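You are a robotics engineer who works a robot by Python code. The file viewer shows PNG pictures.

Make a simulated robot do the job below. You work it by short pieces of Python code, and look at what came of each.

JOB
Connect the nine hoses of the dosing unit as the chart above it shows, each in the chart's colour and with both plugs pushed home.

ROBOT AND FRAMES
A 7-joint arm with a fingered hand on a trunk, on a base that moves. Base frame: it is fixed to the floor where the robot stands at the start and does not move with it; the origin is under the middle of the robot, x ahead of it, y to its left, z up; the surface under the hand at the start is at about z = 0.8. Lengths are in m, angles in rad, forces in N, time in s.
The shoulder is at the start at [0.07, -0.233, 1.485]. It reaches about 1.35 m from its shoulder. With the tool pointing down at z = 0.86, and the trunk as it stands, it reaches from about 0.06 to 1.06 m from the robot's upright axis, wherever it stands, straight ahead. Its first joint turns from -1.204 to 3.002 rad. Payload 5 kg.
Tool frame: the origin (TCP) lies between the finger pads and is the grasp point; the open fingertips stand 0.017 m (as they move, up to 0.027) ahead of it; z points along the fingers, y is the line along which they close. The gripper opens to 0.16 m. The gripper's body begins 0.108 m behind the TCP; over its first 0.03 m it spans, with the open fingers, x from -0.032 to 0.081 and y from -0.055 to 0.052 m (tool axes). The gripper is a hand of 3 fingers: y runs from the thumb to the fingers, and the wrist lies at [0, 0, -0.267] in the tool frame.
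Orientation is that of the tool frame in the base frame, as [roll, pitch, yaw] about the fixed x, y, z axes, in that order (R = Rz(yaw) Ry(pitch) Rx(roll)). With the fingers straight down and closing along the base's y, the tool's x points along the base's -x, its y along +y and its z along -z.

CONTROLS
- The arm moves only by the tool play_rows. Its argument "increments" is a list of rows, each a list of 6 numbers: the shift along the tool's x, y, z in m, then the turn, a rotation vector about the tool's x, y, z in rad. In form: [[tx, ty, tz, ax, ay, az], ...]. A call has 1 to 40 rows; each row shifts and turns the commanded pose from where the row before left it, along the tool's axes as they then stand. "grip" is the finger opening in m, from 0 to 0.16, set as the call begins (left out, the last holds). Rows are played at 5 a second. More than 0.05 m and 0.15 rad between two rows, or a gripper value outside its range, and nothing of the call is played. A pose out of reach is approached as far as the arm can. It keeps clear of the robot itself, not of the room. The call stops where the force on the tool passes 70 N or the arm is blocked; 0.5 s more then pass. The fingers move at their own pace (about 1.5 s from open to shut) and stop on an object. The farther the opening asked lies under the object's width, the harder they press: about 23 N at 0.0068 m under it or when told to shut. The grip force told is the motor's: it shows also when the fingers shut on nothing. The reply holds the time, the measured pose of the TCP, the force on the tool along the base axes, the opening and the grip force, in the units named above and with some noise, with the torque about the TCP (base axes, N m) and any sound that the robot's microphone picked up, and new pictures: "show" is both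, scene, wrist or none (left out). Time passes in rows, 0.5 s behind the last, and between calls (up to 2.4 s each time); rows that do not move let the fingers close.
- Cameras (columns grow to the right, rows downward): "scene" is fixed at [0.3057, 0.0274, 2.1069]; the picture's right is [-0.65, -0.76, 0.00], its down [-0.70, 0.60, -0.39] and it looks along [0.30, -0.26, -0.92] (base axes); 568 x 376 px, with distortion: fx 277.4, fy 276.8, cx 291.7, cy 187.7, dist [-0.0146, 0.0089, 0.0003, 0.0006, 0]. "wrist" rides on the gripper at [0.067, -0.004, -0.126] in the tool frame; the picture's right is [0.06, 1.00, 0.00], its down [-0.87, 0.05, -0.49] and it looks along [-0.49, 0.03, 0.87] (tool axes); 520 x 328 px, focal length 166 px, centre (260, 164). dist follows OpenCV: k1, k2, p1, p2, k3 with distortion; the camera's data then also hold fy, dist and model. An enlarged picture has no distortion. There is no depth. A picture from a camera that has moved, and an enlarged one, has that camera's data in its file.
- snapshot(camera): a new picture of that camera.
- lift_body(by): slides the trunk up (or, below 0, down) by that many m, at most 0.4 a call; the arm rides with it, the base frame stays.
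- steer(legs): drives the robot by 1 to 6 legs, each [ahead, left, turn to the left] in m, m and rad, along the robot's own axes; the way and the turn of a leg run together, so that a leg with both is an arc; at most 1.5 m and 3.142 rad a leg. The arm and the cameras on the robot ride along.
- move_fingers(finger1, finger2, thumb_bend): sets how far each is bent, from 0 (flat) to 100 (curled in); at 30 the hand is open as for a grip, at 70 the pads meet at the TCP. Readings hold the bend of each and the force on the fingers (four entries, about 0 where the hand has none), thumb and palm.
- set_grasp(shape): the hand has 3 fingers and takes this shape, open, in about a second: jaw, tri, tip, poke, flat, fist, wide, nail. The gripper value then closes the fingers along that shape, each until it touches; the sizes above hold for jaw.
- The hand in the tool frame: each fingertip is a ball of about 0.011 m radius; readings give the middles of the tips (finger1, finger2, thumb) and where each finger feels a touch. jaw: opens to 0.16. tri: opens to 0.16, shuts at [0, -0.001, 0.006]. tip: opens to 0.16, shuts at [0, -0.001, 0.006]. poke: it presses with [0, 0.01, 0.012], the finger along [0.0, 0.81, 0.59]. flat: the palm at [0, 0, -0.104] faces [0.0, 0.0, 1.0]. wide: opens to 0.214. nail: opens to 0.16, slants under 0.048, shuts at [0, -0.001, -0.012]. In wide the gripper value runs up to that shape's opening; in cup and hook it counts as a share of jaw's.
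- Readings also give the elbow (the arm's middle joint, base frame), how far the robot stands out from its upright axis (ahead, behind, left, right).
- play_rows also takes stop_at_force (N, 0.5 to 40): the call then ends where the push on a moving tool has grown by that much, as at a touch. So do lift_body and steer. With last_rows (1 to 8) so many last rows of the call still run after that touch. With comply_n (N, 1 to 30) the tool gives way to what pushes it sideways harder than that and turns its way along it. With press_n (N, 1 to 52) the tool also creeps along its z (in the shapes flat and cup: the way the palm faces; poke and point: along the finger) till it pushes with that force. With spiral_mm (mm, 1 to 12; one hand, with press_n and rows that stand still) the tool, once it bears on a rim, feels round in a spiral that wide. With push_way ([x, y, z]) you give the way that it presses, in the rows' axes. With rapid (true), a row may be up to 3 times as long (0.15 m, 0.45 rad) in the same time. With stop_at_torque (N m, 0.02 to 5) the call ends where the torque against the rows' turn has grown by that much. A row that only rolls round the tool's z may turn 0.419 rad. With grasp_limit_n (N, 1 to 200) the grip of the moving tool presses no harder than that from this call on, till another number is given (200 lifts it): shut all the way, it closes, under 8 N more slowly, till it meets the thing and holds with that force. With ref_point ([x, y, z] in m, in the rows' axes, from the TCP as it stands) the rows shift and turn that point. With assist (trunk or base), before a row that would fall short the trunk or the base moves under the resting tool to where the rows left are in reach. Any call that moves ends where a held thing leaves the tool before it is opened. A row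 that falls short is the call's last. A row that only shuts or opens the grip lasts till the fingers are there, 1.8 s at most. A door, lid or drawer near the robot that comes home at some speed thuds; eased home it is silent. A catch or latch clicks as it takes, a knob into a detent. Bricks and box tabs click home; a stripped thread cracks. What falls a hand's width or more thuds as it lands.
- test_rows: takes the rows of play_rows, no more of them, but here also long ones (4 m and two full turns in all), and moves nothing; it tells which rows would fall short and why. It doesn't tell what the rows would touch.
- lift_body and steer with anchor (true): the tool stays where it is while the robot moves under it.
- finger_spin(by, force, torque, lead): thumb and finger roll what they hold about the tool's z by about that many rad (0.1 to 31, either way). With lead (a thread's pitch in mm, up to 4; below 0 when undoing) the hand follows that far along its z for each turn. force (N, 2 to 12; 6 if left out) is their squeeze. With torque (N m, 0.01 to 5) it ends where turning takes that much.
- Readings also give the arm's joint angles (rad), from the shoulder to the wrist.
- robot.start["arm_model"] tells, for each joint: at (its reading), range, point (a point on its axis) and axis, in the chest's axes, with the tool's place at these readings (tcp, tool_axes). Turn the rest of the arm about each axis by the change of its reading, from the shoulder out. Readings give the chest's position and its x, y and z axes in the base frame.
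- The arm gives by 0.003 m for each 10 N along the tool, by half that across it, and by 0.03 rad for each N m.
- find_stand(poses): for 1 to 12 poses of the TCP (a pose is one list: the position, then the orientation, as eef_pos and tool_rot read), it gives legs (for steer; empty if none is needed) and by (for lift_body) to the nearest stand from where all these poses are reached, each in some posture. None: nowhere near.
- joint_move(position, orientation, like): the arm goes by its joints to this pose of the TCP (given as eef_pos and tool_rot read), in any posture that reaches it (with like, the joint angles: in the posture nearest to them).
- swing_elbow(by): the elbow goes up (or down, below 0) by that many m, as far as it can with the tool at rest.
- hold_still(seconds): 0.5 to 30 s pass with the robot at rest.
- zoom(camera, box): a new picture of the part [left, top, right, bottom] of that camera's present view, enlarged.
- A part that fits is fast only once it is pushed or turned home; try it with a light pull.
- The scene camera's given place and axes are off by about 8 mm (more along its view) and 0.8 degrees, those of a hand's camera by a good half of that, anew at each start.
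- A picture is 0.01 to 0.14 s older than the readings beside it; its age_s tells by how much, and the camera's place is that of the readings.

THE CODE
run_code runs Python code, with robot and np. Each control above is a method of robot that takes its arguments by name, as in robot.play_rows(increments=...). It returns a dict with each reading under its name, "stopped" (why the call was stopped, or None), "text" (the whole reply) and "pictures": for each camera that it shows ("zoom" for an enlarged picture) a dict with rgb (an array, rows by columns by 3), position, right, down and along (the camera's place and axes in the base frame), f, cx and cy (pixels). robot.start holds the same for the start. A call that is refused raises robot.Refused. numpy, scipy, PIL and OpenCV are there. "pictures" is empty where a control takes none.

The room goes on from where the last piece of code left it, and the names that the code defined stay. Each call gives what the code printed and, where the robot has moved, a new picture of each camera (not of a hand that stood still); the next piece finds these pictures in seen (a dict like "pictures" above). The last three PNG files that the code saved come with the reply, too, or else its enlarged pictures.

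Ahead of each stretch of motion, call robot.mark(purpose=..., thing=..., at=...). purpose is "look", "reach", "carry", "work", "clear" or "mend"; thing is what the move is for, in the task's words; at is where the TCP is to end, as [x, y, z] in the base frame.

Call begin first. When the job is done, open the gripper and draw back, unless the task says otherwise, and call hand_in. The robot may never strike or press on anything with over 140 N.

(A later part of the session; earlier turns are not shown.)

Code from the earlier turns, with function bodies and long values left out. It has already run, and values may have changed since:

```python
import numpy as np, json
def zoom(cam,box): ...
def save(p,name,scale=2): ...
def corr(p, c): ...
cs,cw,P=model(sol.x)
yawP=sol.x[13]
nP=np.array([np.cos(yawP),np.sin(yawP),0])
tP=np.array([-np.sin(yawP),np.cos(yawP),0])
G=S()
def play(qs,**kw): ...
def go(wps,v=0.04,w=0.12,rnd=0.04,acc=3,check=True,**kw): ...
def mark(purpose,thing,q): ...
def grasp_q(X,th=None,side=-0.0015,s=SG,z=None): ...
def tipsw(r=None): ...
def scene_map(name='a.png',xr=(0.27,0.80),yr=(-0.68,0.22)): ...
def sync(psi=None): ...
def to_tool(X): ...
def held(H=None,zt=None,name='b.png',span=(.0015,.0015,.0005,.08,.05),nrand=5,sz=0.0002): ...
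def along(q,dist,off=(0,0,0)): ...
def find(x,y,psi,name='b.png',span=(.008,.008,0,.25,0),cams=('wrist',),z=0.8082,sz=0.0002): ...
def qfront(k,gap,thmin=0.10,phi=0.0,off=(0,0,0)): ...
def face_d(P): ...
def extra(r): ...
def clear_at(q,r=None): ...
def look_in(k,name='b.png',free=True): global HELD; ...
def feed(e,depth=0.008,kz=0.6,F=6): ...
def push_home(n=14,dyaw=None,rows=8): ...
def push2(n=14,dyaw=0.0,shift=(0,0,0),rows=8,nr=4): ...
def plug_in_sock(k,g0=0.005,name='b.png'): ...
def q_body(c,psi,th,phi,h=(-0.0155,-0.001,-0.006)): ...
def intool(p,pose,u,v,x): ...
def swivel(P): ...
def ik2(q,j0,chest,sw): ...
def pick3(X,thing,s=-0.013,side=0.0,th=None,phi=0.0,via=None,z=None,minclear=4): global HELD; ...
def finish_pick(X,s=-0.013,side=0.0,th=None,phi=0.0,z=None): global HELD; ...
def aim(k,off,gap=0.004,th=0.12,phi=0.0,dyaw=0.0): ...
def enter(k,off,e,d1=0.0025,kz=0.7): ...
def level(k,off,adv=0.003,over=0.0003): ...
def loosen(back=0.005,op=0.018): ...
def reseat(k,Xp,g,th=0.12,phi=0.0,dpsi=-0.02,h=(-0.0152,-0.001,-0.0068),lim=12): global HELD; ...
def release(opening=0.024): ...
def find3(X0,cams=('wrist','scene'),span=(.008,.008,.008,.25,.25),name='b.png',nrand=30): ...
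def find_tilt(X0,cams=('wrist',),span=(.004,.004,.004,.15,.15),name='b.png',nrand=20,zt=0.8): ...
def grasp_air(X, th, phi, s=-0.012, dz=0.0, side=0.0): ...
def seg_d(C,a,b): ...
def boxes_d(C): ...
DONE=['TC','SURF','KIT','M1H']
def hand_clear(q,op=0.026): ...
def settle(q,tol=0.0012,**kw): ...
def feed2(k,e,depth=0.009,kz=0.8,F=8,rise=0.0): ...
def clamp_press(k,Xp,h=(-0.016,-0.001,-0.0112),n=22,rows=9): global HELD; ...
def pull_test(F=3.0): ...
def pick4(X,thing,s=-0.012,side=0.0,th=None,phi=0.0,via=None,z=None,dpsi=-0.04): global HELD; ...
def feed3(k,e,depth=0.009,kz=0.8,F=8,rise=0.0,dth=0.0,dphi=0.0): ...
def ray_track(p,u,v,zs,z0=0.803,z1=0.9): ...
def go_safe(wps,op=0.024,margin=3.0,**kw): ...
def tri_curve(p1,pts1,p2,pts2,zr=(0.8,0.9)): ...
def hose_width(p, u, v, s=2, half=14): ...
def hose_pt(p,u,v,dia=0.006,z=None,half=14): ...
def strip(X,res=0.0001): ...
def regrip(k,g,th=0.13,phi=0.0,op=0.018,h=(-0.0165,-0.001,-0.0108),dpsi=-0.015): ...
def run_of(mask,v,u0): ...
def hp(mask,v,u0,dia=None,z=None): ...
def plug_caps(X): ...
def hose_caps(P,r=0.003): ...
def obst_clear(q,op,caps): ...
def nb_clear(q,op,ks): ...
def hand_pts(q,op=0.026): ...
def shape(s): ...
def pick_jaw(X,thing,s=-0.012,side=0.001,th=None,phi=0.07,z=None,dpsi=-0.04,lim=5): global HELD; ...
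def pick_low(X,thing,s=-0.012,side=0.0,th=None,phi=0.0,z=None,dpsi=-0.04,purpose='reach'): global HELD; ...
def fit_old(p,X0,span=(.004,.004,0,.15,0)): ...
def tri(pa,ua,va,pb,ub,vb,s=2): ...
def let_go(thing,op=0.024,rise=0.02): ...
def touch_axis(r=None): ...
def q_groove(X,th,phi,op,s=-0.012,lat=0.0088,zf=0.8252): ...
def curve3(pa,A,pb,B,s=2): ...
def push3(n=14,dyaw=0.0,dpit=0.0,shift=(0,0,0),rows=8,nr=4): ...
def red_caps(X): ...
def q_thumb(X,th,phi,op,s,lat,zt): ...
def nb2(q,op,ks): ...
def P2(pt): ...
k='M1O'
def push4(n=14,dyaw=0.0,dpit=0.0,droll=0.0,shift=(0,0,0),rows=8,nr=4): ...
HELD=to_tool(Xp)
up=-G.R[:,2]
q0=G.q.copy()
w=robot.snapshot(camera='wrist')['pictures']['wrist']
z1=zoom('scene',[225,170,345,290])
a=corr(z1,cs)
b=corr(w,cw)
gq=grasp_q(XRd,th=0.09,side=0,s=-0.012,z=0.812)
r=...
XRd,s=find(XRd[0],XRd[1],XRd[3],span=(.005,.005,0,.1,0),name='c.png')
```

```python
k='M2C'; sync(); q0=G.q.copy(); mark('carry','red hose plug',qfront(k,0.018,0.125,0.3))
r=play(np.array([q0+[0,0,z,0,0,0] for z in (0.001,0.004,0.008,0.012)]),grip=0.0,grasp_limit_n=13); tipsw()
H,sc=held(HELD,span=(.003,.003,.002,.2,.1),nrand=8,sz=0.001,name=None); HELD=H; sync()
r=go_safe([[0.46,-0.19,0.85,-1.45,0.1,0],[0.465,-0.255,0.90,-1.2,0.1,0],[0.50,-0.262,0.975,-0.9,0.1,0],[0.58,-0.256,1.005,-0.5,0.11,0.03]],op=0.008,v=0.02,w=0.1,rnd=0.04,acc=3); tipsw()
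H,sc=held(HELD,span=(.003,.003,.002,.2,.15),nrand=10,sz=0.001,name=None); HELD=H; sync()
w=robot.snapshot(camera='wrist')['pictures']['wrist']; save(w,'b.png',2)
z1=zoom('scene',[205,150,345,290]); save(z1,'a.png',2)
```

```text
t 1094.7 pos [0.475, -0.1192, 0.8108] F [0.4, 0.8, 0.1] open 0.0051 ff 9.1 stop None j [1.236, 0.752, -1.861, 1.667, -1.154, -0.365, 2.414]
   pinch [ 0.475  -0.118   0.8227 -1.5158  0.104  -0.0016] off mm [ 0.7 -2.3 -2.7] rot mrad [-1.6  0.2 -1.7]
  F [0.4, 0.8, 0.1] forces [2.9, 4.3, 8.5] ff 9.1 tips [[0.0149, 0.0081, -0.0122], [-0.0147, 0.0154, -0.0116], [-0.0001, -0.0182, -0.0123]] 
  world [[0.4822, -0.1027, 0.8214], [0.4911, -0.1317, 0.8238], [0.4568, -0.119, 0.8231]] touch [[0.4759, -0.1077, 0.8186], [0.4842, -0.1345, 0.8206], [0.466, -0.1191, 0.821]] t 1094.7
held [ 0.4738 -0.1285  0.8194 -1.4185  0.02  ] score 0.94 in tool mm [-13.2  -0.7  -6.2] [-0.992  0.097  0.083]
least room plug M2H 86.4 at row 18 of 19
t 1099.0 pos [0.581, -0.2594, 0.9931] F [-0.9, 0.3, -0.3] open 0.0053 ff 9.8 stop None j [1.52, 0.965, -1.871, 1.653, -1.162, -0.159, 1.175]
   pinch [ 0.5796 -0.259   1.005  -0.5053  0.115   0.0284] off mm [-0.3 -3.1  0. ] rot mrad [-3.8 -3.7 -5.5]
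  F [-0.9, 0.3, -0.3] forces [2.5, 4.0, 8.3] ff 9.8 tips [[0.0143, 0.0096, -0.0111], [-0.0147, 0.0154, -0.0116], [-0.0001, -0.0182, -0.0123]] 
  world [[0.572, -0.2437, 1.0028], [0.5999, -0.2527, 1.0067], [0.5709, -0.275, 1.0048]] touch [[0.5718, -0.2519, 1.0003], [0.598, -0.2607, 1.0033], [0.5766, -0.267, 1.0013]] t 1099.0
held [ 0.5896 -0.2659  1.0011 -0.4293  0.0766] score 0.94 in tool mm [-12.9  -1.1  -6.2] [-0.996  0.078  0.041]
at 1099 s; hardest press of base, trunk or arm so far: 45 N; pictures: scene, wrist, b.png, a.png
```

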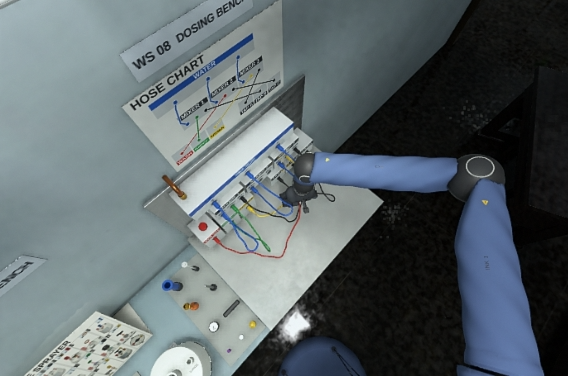

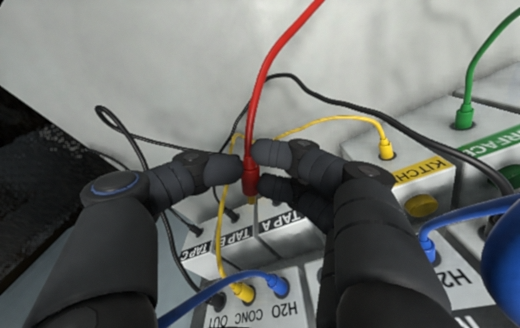

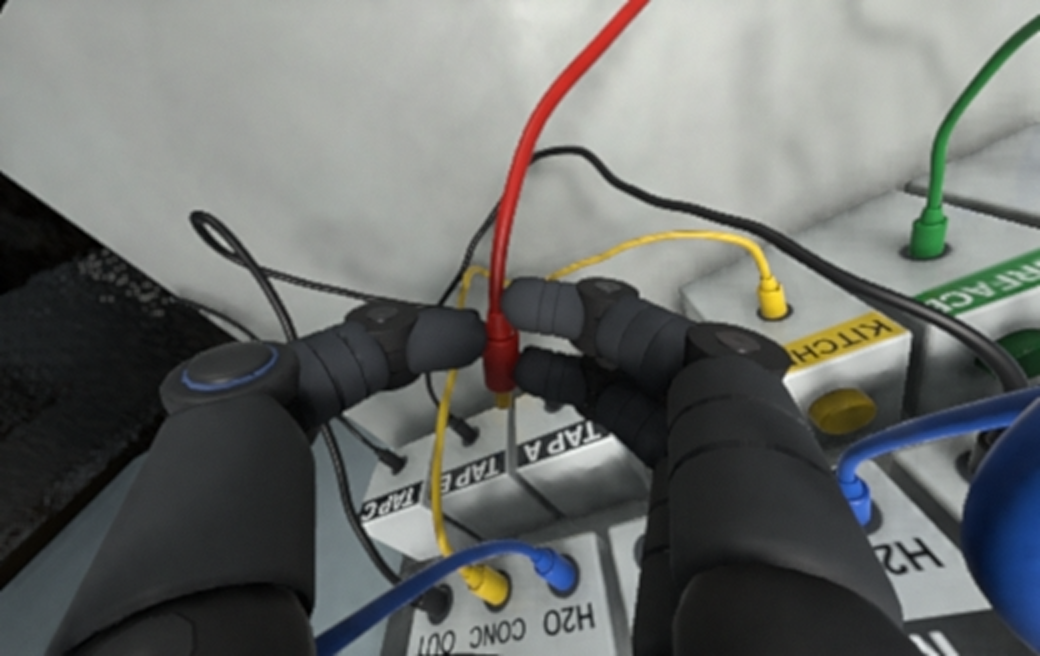

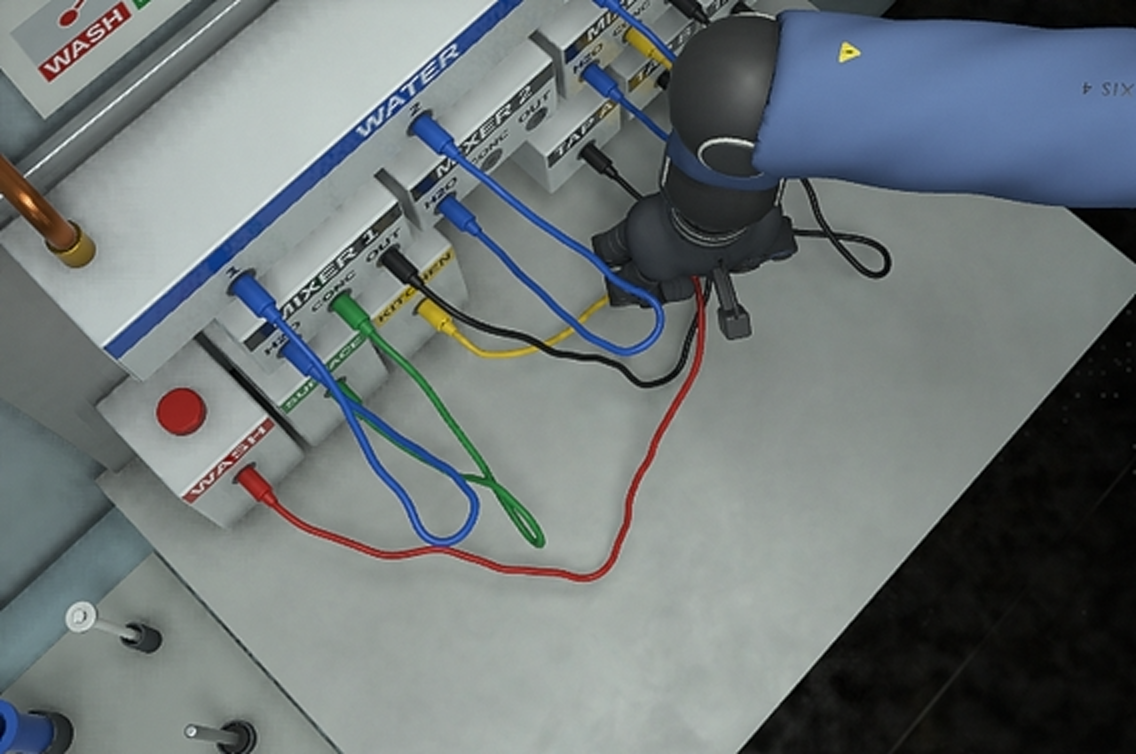

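```python
qf=qfront(k,0.018,0.125,0.27); print(qf.round(3),nb2(along(qf,0.026),0.006,['M2H','W2','W3','M3H']),clear_at(along(qf,0.026)))
r=go_safe([[0.645,-0.232,1.028,-0.15,0.12,0.15],along(qf,-0.012,(0,-0.005,0.002)),qf],op=0.007,v=0.014,w=0.07,rnd=0.02,acc=3); tipsw()
OFF,e,inl=look_in(k,free=True)
z1=zoom('scene',[205,150,345,290]); save(z1,'a.png',2)
```

```text
[ 0.684 -0.2    1.029  0.044  0.129  0.27 ] [7.0, 26.8, 19.3, 28.3] {'j5': np.float64(112.2), 'fore': np.float64(136.3), 'l56': np.float64(63.1), 'j6': np.float64(23.2), 'l7': np.float64(14.6)}
least room plug M2H 10.8 at row 11 of 12
t 1102.0 pos [0.6859, -0.1969, 1.0162] F [0.1, 0.0, -0.3] open 0.0044 ff 9.3 stop None j [1.524, 0.853, -1.854, 1.375, -1.005, 0.204, 0.525]
   pinch [ 0.6845 -0.2002  1.0277  0.0444  0.1278  0.2744] off mm [ 0.  -0.5 -1. ] rot mrad [4.4 1.6 1.3]
  F [0.1, 0.0, -0.3] forces [2.6, 4.6, 9.2] ff 9.3 tips [[0.0143, 0.0096, -0.0111], [-0.0147, 0.0154, -0.0116], [-0.0002, -0.0165, -0.013]] 
  world [[0.67, -0.1908, 1.0276], [0.6985, -0.1851, 1.0333], [0.6853, -0.2163, 1.0242]] touch [[0.6748, -0.1979, 1.0233], [0.6998, -0.192, 1.0283], [0.6864, -0.2084, 1.0223]] t 1102.0
held [ 0.6989 -0.1995  1.0248  0.0814  0.1199] score 0.89 in tool mm [-13.2  -1.   -6. ] [-0.997  0.068  0.023]
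tip rel socket mm: in -17.1 left -1.0 up 0.7 | yaw -0.014 pitch 0.120
socket seen: left 0.5 up 0.2  r 12.1 inl 0.92
  tip rel SEEN socket: in -17.1 left -1.4 up 0.5
at 1111 s; hardest press of base, trunk or arm so far: 45 N; pictures: scene, wrist, b.png, a.png
```

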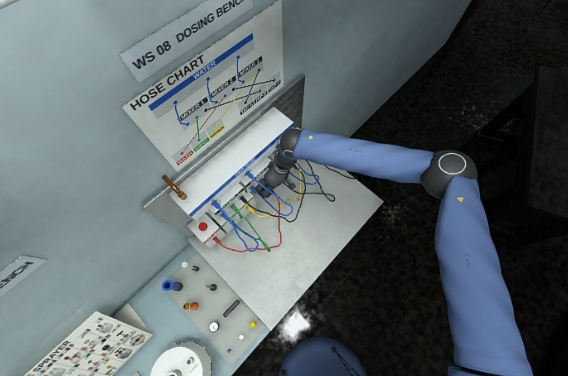

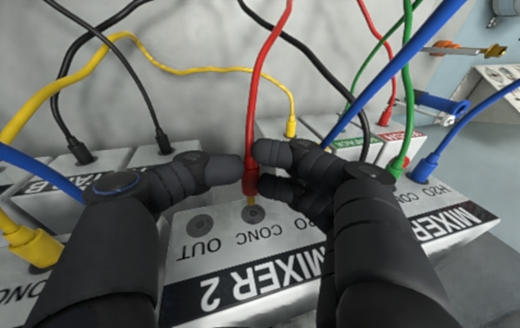

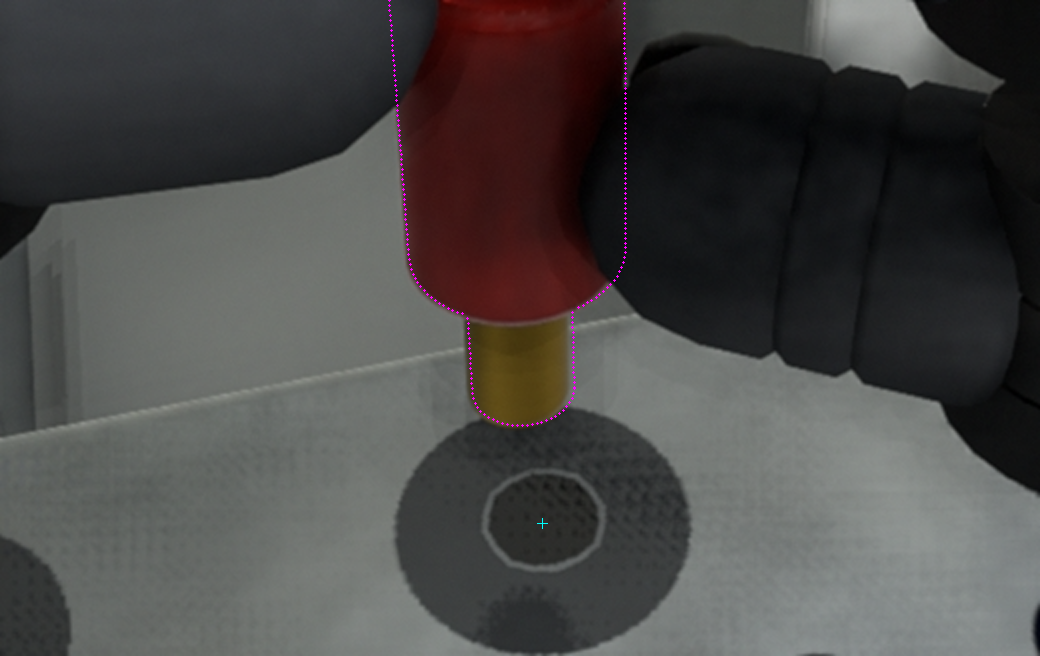

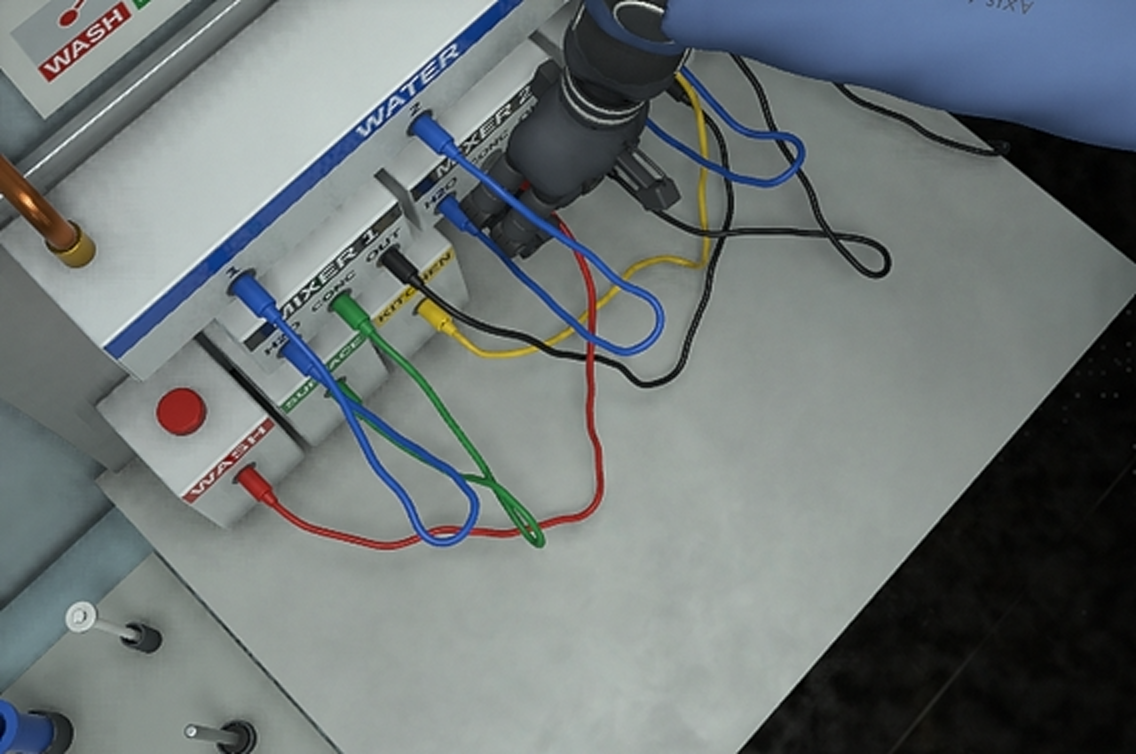

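```python
mark('work','red hose plug into MIXER 2 CONC',along(G.q,0.03))
OFF,e,inl=aim(k,OFF+[0,0,0.0008],0.005,0.115,0.27,dyaw=-0.01)
```

```text
aim [ 0.697  -0.1979  1.03    0.0439  0.115   0.27  ] plug pitch 0.107 {'j5': np.float64(109.3), 'fore': np.float64(129.3), 'l56': np.float64(60.7), 'j6': np.float64(19.5), 'l7': np.float64(5.7)}
t 1112.8 pos [0.6995, -0.1955, 1.0178] F [0.0, 0.0, 0.4] open 0.0044 ff 4.7 stop None j [1.527, 0.824, -1.859, 1.33, -1.025, 0.22, 0.511]
   pinch [ 0.6983 -0.1987  1.0293  0.0468  0.115   0.2649] off mm [ 1.3 -0.8 -0.7] rot mrad [-5.1 -0.3  2.9]
held [ 0.7093 -0.1969  1.0251  0.0657  0.1302] score 0.92 in tool mm [-13.1  -1.   -5.8] [-0.999  0.051 -0.005]
tip rel socket mm: in -6.5 left 0.3 up 1.2 | yaw -0.030 pitch 0.130
socket seen: left 1.2 up -1.5  r 12.2 inl 0.90
  tip rel SEEN socket: in -6.5 left -0.9 up 2.7
at 1122 s; hardest press of base, trunk or arm so far: 45 N; pictures: scene, wrist, b.png
```

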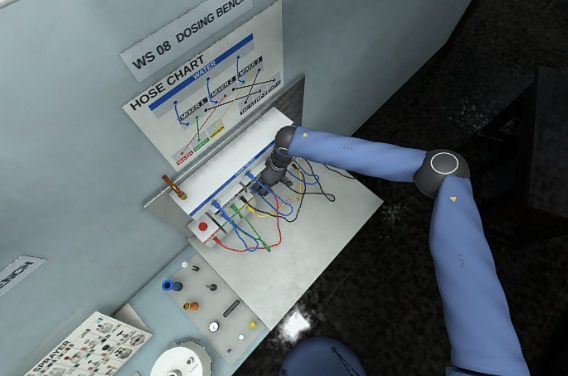

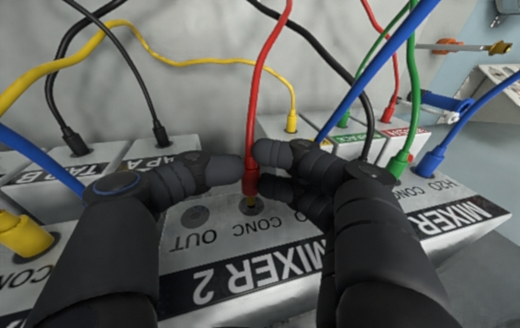

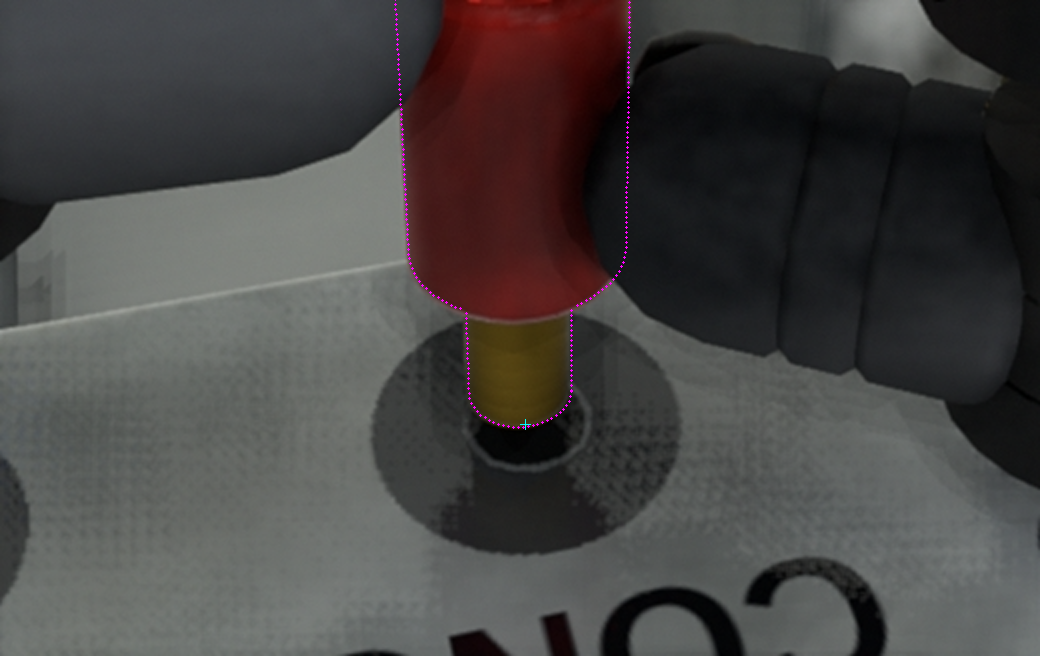

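```python
e2=nP*(-0.0048)+tP*(-0.0005)+np.array([0,0,0.0008])
d=feed3(k,e2,depth=0.008,kz=0.6,F=6,rise=0.003)
Xp,g=plug_in_sock(k,max(0.002,0.014-d)); touch_axis()
```

```text
t 1126.8 pos [0.7075, -0.1927, 1.0162] F [-0.7, 0.3, 0.5] open 0.0048 ff 5.3 stop stopped in row 6: the force on the tool changed by as much as was asked; the commanded pose now lies on the row's line, as far along as the tool got j [1.524, 0.808, -1.855, 1.306, -1.026, 0.227, 0.503]
   pinch [ 0.7063 -0.1959  1.0277  0.0485  0.1171  0.2658] off mm [0. 0. 0.] rot mrad [0. 0. 0.]
  F [-0.7, 0.3, 0.5] forces [1.2, 4.2, 6.8] ff 5.3 tips [[0.0143, 0.0096, -0.0111], [-0.0147, 0.0154, -0.0116], [0.0001, -0.0166, -0.0129]] 
  world [[0.6917, -0.1867, 1.0277], [0.7202, -0.1807, 1.033], [0.7068, -0.2121, 1.0242]] touch [[0.6963, -0.1934, 1.0237], [0.7215, -0.1879, 1.0273], [0.7079, -0.2035, 1.0224]] t 1126.8
fed: tip in 5.5 left 0.4 up 0.2
M2C gap 8.9 mm yaw -0.040 pitch 0.136 score 0.95 in tool [-14.2  -1.2  -5.6] [-0.999  0.041 -0.013]
touch (in,up) mm [(-46.1, -2.2), (-20.6, 1.4), (-35.5, -3.4)]
at 1127 s; hardest press of base, trunk or arm so far: 45 N; pictures: scene, wrist, b.png
```

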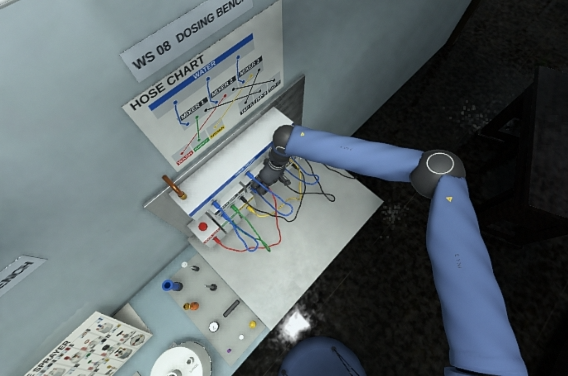

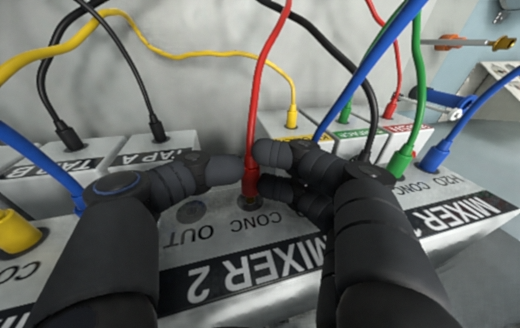

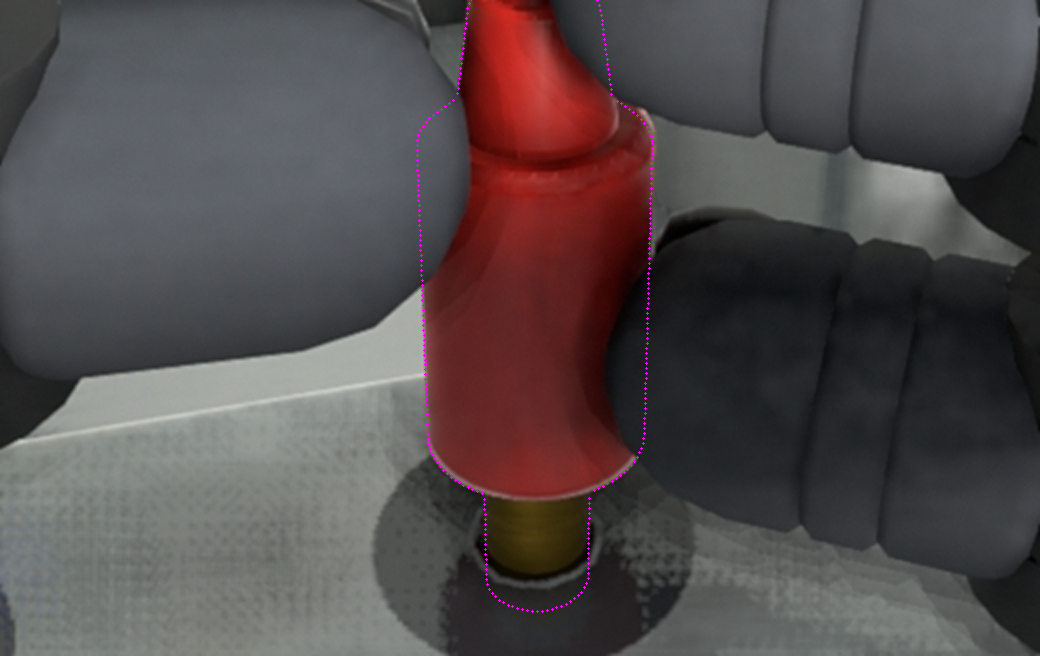

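```python
HELD=to_tool(Xp); r=push4(4.5,shift=(0,-0.0005,0.004),rows=7,nr=3)
Xp,g=plug_in_sock(k,0.007); touch_axis()
```

```text
press went in -1.5 left -2.3 up 2.3 | stop: None [-3.53, 0.43, -1.03] [-0.02, 0.02, -0.04] [ 0.705 -0.198  1.031  0.048  0.111  0.266]
  F [-2.7, 0.4, -0.5] forces [1.8, 2.8, 5.7] ff 5.6 tips [[0.0143, 0.0096, -0.0111], [-0.0147, 0.0154, -0.0116], [0.0001, -0.0166, -0.0129]] 
  world [[0.6919, -0.1887, 1.0312], [0.7204, -0.1827, 1.0364], [0.7071, -0.2141, 1.0276]] touch [[0.6958, -0.1946, 1.0263], [0.7214, -0.1908, 1.0305], [0.7078, -0.2043, 1.026]] t 1128.5
M2C gap 11.1 mm yaw -0.003 pitch 0.044 score 0.93 in tool [-13.3  -1.1  -5.1] [-0.995  0.054  0.08 ]
touch (in,up) mm [(-48.2, -0.6), (-22.3, 3.5), (-37.2, -0.9)]
at 1128 s; hardest press of base, trunk or arm so far: 45 N; pictures: scene, wrist, b.png
```

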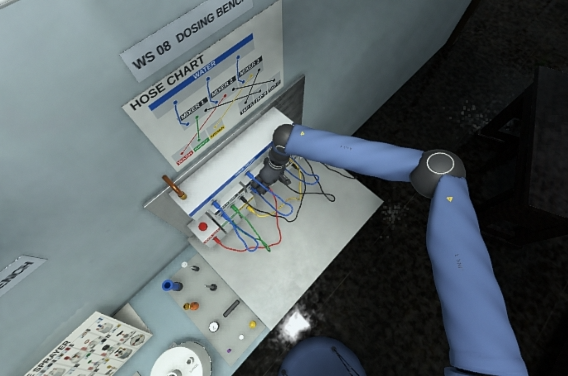

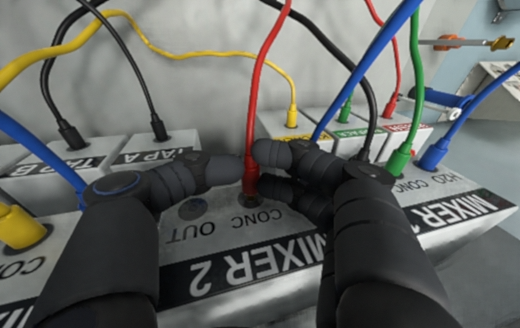

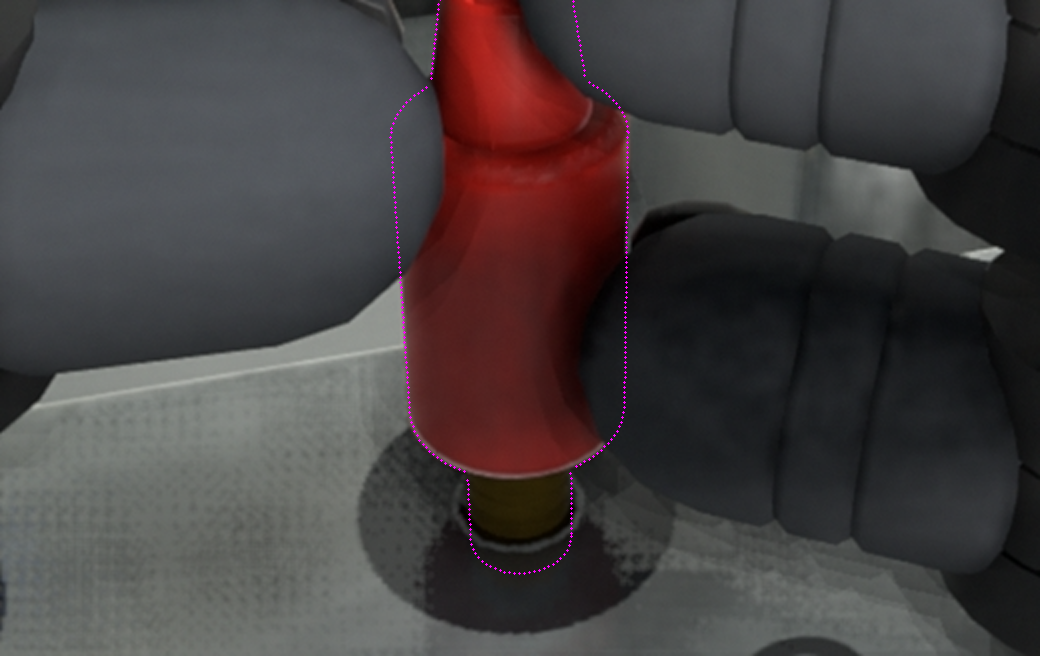

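```python
r=push4(7,rows=6,nr=1)
Xp,g=plug_in_sock(k,0.007,name='c.png')
Xp,g=regrip(k,min(g,0.009),th=0.135,phi=0.3,dpsi=-0.07,h=(-0.0165,-0.001,-0.0098))
```

```text
press went in 4.0 left 0.2 up -0.1 | stop: None [-4.68, 0.43, -0.71] [-0.02, 0.0, 0.03] [ 0.709 -0.198  1.031  0.05   0.114  0.264]
  F [-4.2, 0.5, -1.2] forces [1.8, 3.0, 5.8] ff 5.1 tips [[0.0143, 0.0096, -0.0111], [-0.0152, 0.0139, -0.0114], [0.0001, -0.0166, -0.0129]] 
  world [[0.6956, -0.1888, 1.0308], [0.7247, -0.1842, 1.0354], [0.7108, -0.2142, 1.0272]] touch [[0.6997, -0.1971, 1.0258], [0.726, -0.1911, 1.0307], [0.7119, -0.2054, 1.026]] t 1129.9
M2C gap 7.1 mm yaw -0.005 pitch 0.095 score 0.93 in tool [-13.3  -1.   -4.4] [-0.997  0.064  0.033]
regrip [ 0.7058 -0.1961  1.0276  0.0252  0.135   0.3   ] room at home {'j6': 19.8, 'l7': 11.9, 'unit': 0.6, 'plug M2H': 5.2}
t 1132.2 pos [0.7073, -0.1913, 1.0172] F [0.1, 0.1, -1.1] open 0.0172 ff 0.2 stop None j [1.506, 0.829, -1.829, 1.321, -1.0, 0.223, 0.527]
   pinch [ 0.7058 -0.1949  1.0286  0.0235  0.1351  0.3   ] off mm [1.3 1.4 1. ] rot mrad [ 0.  -0.1 -1.7]
M2C gap 8.3 mm yaw -0.051 pitch 0.106 score 0.92 in tool [-16.7  -1.6  -5.2] [-0.998  0.05   0.038]
at 1132 s; hardest press of base, trunk or arm so far: 45 N; pictures: scene, wrist, c.png, b.png
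```

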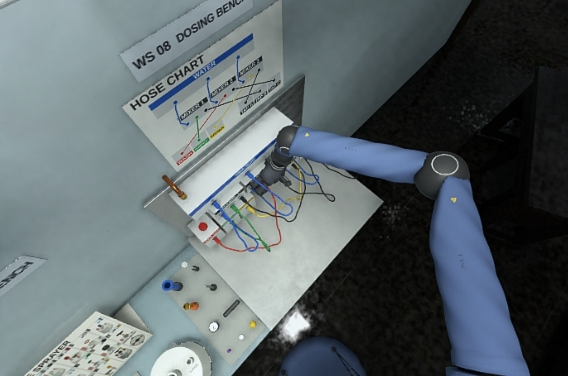

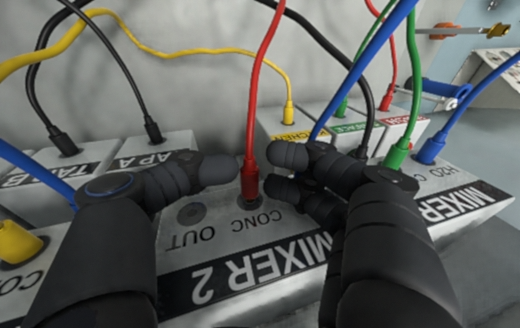

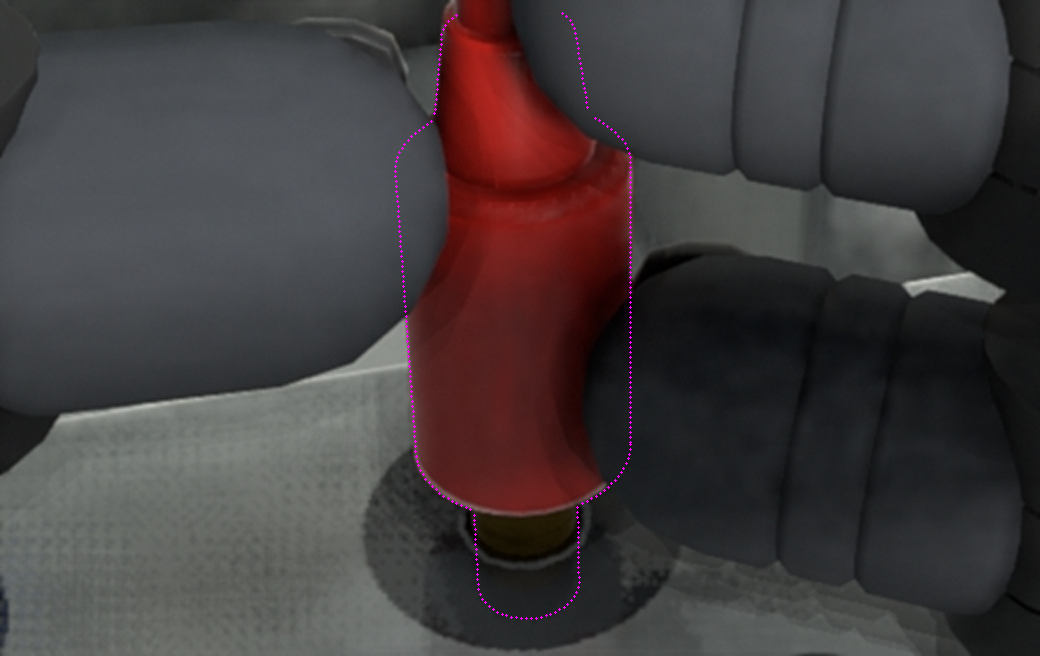

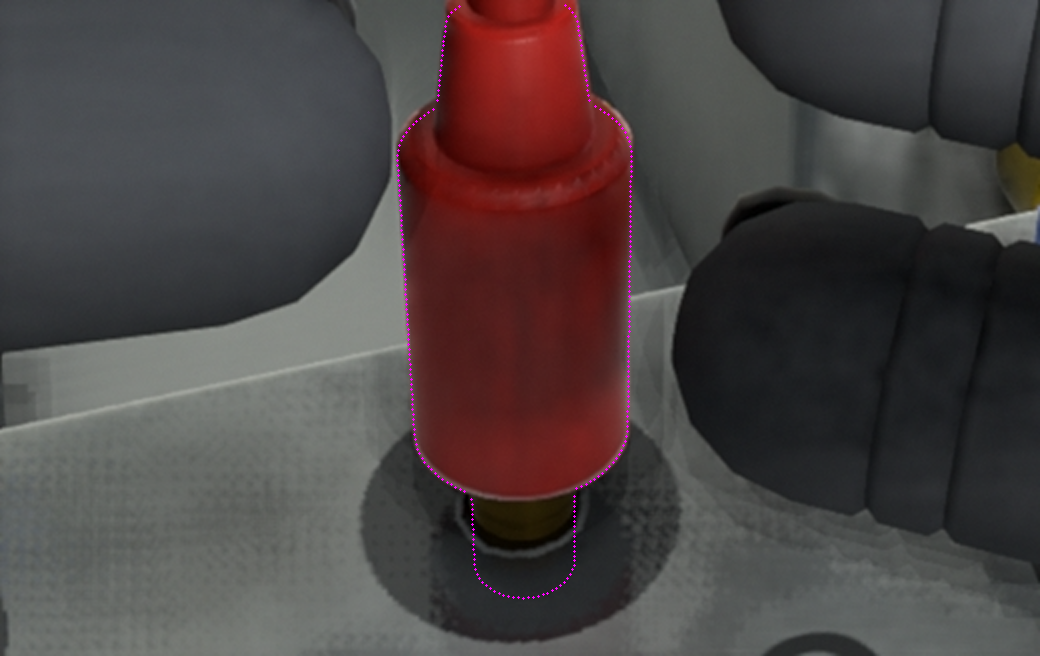

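```python
sync(); h=to_tool(Xp)[0]; d=np.array([h[0]+0.0163,h[1]+0.0008,h[2]+0.0098]); print((d*1000).round(1))
r=robot.play_rows(increments=[[*map(float,d),0,0,0]]); G.last=r
r=robot.play_rows(increments=[[0]*6]*7,grip=0.0,grasp_limit_n=20); G.last=r; tipsw()
Xp,g=plug_in_sock(k,0.007,name='c.png'); HELD=to_tool(Xp)
r=push4(11,dyaw=float(np.clip(-(Xp[3]-yawP)-0.01,-0.04,0.03)),shift=(0,0,0.0028),rows=6,nr=3)
if 'snap' not in r['text']: r=push4(22,rows=9,nr=1)
Xp,g=plug_in_sock(k,0.001); touch_axis()
```

```text
[-0.4 -0.8  4.6]
  F [-0.2, -0.8, 0.6] forces [2.4, 8.1, 15.5] ff 19.4 tips [[0.0145, 0.0065, -0.0107], [-0.0148, 0.0154, -0.0124], [-0.0004, -0.0171, -0.0138]] 
  world [[0.6915, -0.1881, 1.0218], [0.7201, -0.1807, 1.0298], [0.7063, -0.2118, 1.0196]] touch [[0.6973, -0.1934, 1.0232], [0.7215, -0.188, 1.0271], [0.7097, -0.2031, 1.0205]] t 1134.8
M2C gap 7.1 mm yaw -0.034 pitch 0.129 score 0.94 in tool [-16.9  -0.6 -10.4] [-0.997  0.078  0.022]
press went in 0.9 left -1.3 up 1.5 | stop: None [-9.96, -1.45, -1.18] [-0.02, -0.1, -0.09] [ 0.707 -0.196  1.026  0.035  0.124  0.303]
  F [-12.3, -1.2, -0.6] forces [4.7, 8.6, 19.9] ff 19.3 tips [[0.0145, 0.0065, -0.0107], [-0.0148, 0.0154, -0.0124], [-0.0004, -0.0171, -0.0138]] 
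  world [[0.6939, -0.1895, 1.024], [0.7225, -0.1816, 1.0318], [0.7091, -0.2129, 1.0217]] touch [[0.7, -0.1942, 1.025], [0.7244, -0.1884, 1.0275], [0.7128, -0.204, 1.0229]] t 1136.3
press went in 3.4 left -1.2 up -0.7 | stop: None [-18.41, -2.61, 0.25] [0.07, -0.15, -0.15] [ 0.71  -0.197  1.025  0.035  0.127  0.304]
  F [-19.5, -3.0, 1.7] forces [6.8, 8.9, 22.8] ff 20.2 tips [[0.0145, 0.0065, -0.0107], [-0.0148, 0.0154, -0.0124], [-0.0004, -0.0171, -0.0138]] 
  world [[0.696, -0.1902, 1.0245], [0.7246, -0.1824, 1.0323], [0.7112, -0.2137, 1.0222]] touch [[0.7017, -0.1952, 1.0249], [0.7262, -0.1889, 1.0288], [0.7148, -0.2057, 1.023]] t 1138.4
M2C gap 3.4 mm yaw 0.009 pitch 0.074 score 0.91 in tool [-15.4  -0.2 -10.7] [-0.993  0.087  0.077]
touch (in,up) mm [(-40.1, -2.5), (-15.2, 1.5), (-28.0, -4.4)]
at 1140 s; hardest press of base, trunk or arm so far: 45 N; pictures: scene, wrist, c.png, b.png
```

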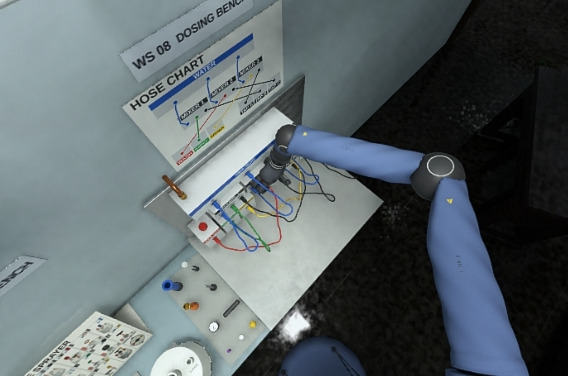

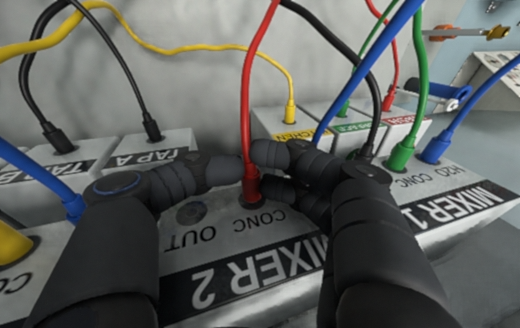

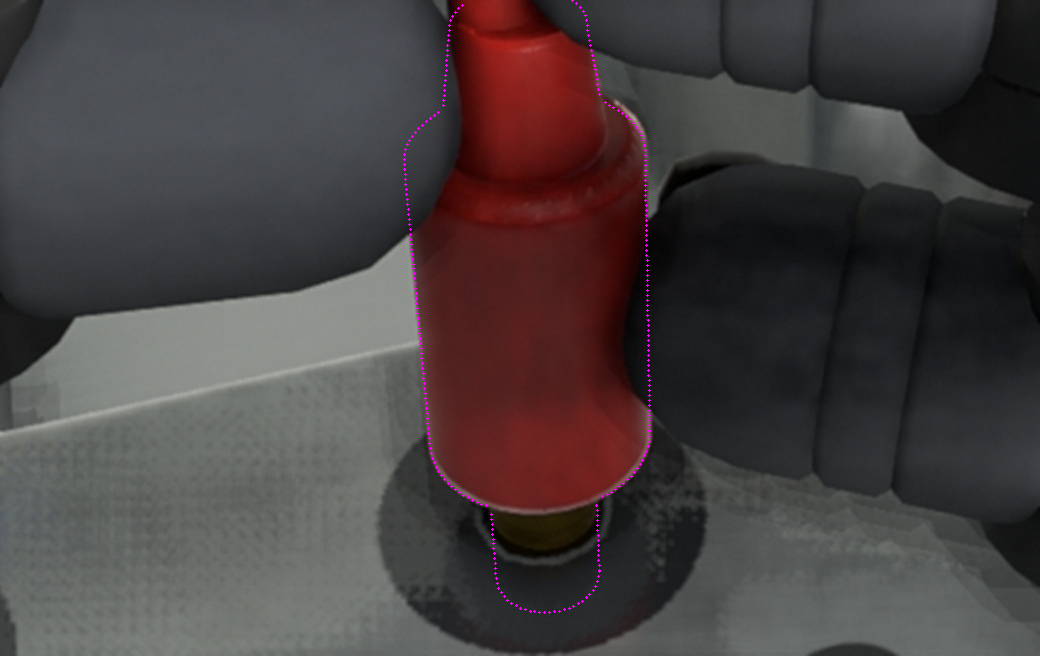

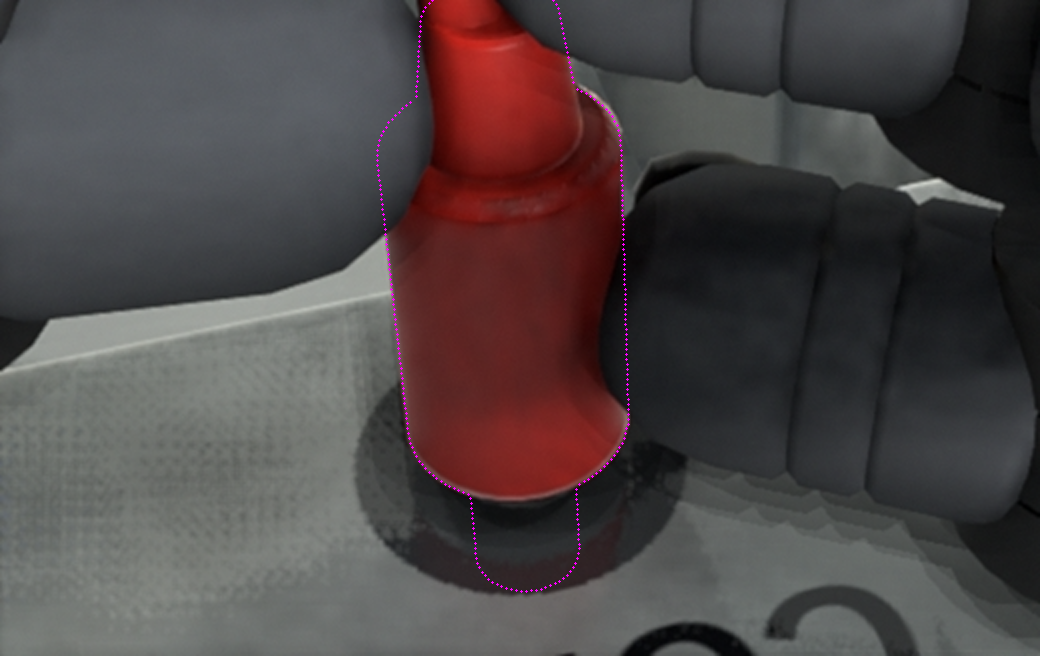

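```python
import inspect
mark('work','red hose plug into M2C',along(G.q,0.004))
r=push4(16,dyaw=-0.04,dpit=-0.01,shift=(0,0,0.0015))
print(r['text'])
```

```text
press went in 1.6 left 0.4 up 1.8 | stop: None [-13.75, -2.85, -1.61] [0.02, -0.13, -0.04] [ 0.712 -0.196  1.027  0.001  0.118  0.303]
   >> ['heard: snap']
  F [-14.6, -4.0, -1.3] forces [5.0, 9.8, 21.3] ff 20.1 tips [[0.0145, 0.0065, -0.0107], [-0.0148, 0.0154, -0.0124], [-0.0004, -0.0171, -0.0138]] 
  world [[0.6997, -0.1885, 1.0258], [0.7286, -0.1816, 1.0335], [0.7141, -0.2125, 1.0234]] touch [[0.7056, -0.1933, 1.0264], [0.7301, -0.189, 1.0301], [0.7175, -0.2049, 1.0245]] t 1141.4
time: 1141.4
eef_pos: [0.7154, -0.1921, 1.0154]
tool_rot: [2.837, 0.116, 3.104]
wrist_force: [-14.6, -4.0, -1.3]
mean force: [-13.75, -2.85, -1.61]
moment: [0.02, -0.13, -0.04]
opening: 0.0049
finger_force: 20.1
shape: nail
bend: [76.0, 72.0, 59.0]
finger forces: [5.0, 9.8, 0.0, 0.0, 21.3, 0.0]
fingertips: [[0.0145, 0.0065, -0.0107], [-0.0148, 0.0154, -0.0124], [-0.0004, -0.0171, -0.0138]]
touch: [[0.0084, 0.0021, -0.012], [-0.0162, 0.0074, -0.0112], [-0.0036, -0.0095, -0.0122]]
joint angles: [1.497, 0.806, -1.822, 1.276, -1.012, 0.241, 0.531]
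elbow: [0.2774, -0.4194, 1.4924]
joints allow a turn about the tool's z of: [2.618, -3.84]
trunk travel left (down, up): [-0.921, 0.019]
robot x, y, heading: [-0.2045, 0.1973, -0.007]
stands out: [0.95, 0.28, 0.28, 0.71]
chest position: [-0.1957, 0.1891, 1.53]
chest axes: [[1.0, -0.0062, -0.0037], [0.0062, 1.0, 0.0054], [0.0036, -0.0054, 1.0]]
heard: snap
hardest press of base, trunk or arm so far: 45 N
at 1141 s; hardest press of base, trunk or arm so far: 45 N; pictures: scene, wrist
```

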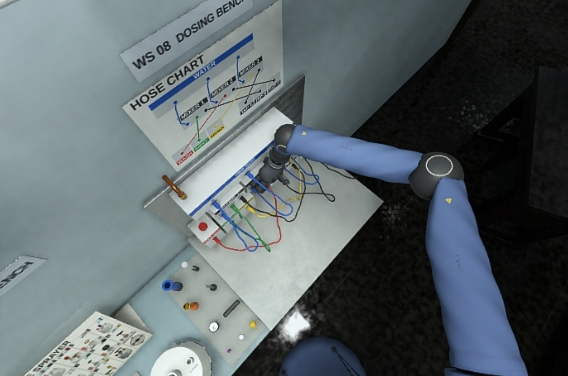

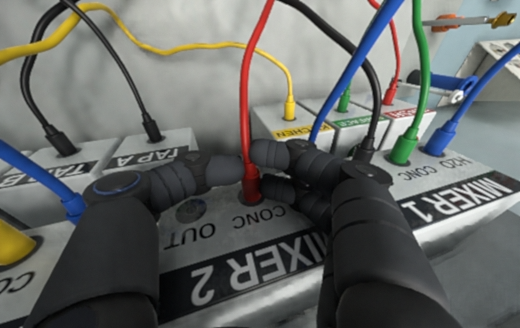

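```python
r=push4(21,rows=4,nr=1)
x,g=plug_in_sock(k,0.0005)
r=pull_test(5)
x,g=plug_in_sock(k,0.0005,name='c.png')
```

```text
press went in 0.4 left -0.2 up -0.1 | stop: None [-19.67, -3.49, -1.13] [0.0, -0.29, -0.04] [ 0.713 -0.196  1.027  0.002  0.119  0.303]
  F [-24.6, -2.4, 0.1] forces [6.7, 12.1, 23.0] ff 19.9 tips [[0.0145, 0.0065, -0.0107], [-0.0148, 0.0154, -0.0124], [-0.0004, -0.0171, -0.0138]] 
  world [[0.7001, -0.1888, 1.0258], [0.729, -0.1818, 1.0335], [0.7146, -0.2127, 1.0234]] touch [[0.7052, -0.1937, 1.0261], [0.7303, -0.1876, 1.0305], [0.7182, -0.2048, 1.0241]] t 1142.5
M2C gap 0.2 mm yaw -0.028 pitch 0.096 score 0.94 in tool [-16.4  -0.2  -8.7] [-0.995  0.09   0.047]
pull: hand moved 1.3 mm, pull 4.0 N [ 4.18 -1.82 -2.36]
M2C gap -0.4 mm yaw -0.033 pitch 0.043 score 0.91 in tool [-18.1  -0.9  -7.8] [-0.993  0.073  0.094]
at 1144 s; hardest press of base, trunk or arm so far: 45 N; pictures: scene, wrist, b.png, c.png
```

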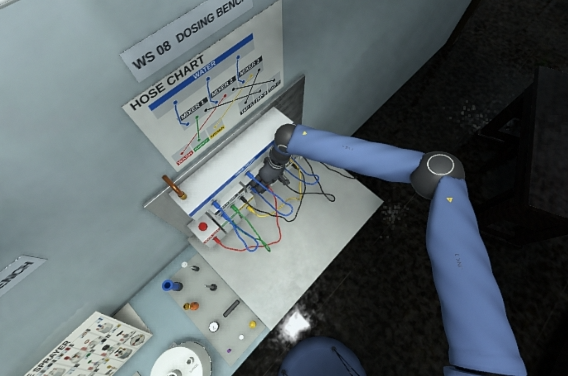

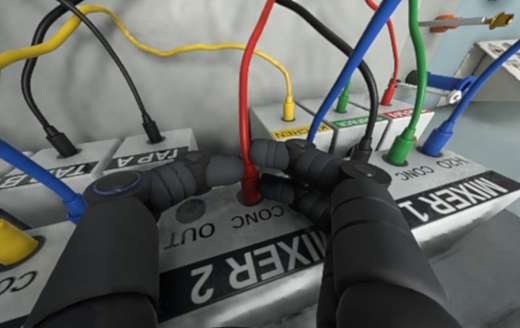

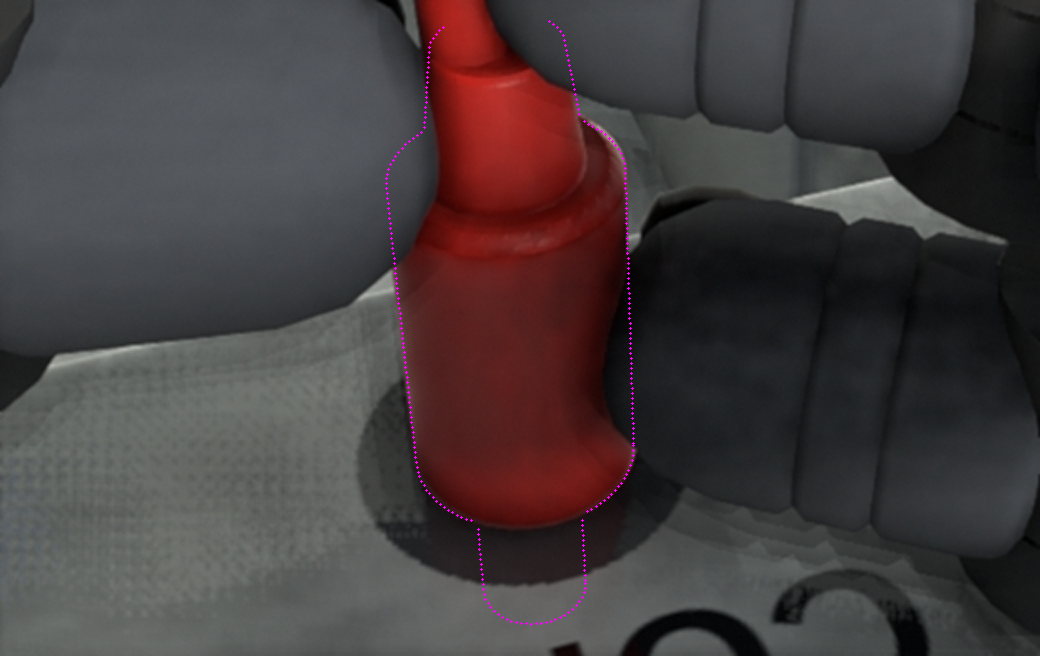

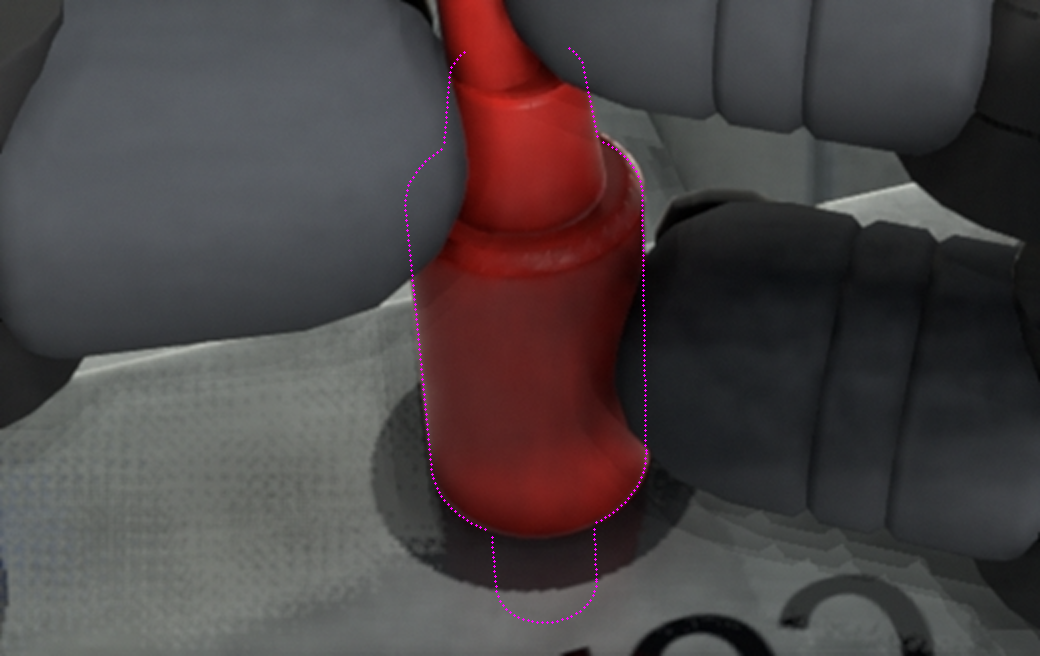

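```python
DONE.append(k)
scene_map('a.png')
```

```text
at 1144 s; hardest press of base, trunk or arm so far: 45 N; pictures: a.png
```

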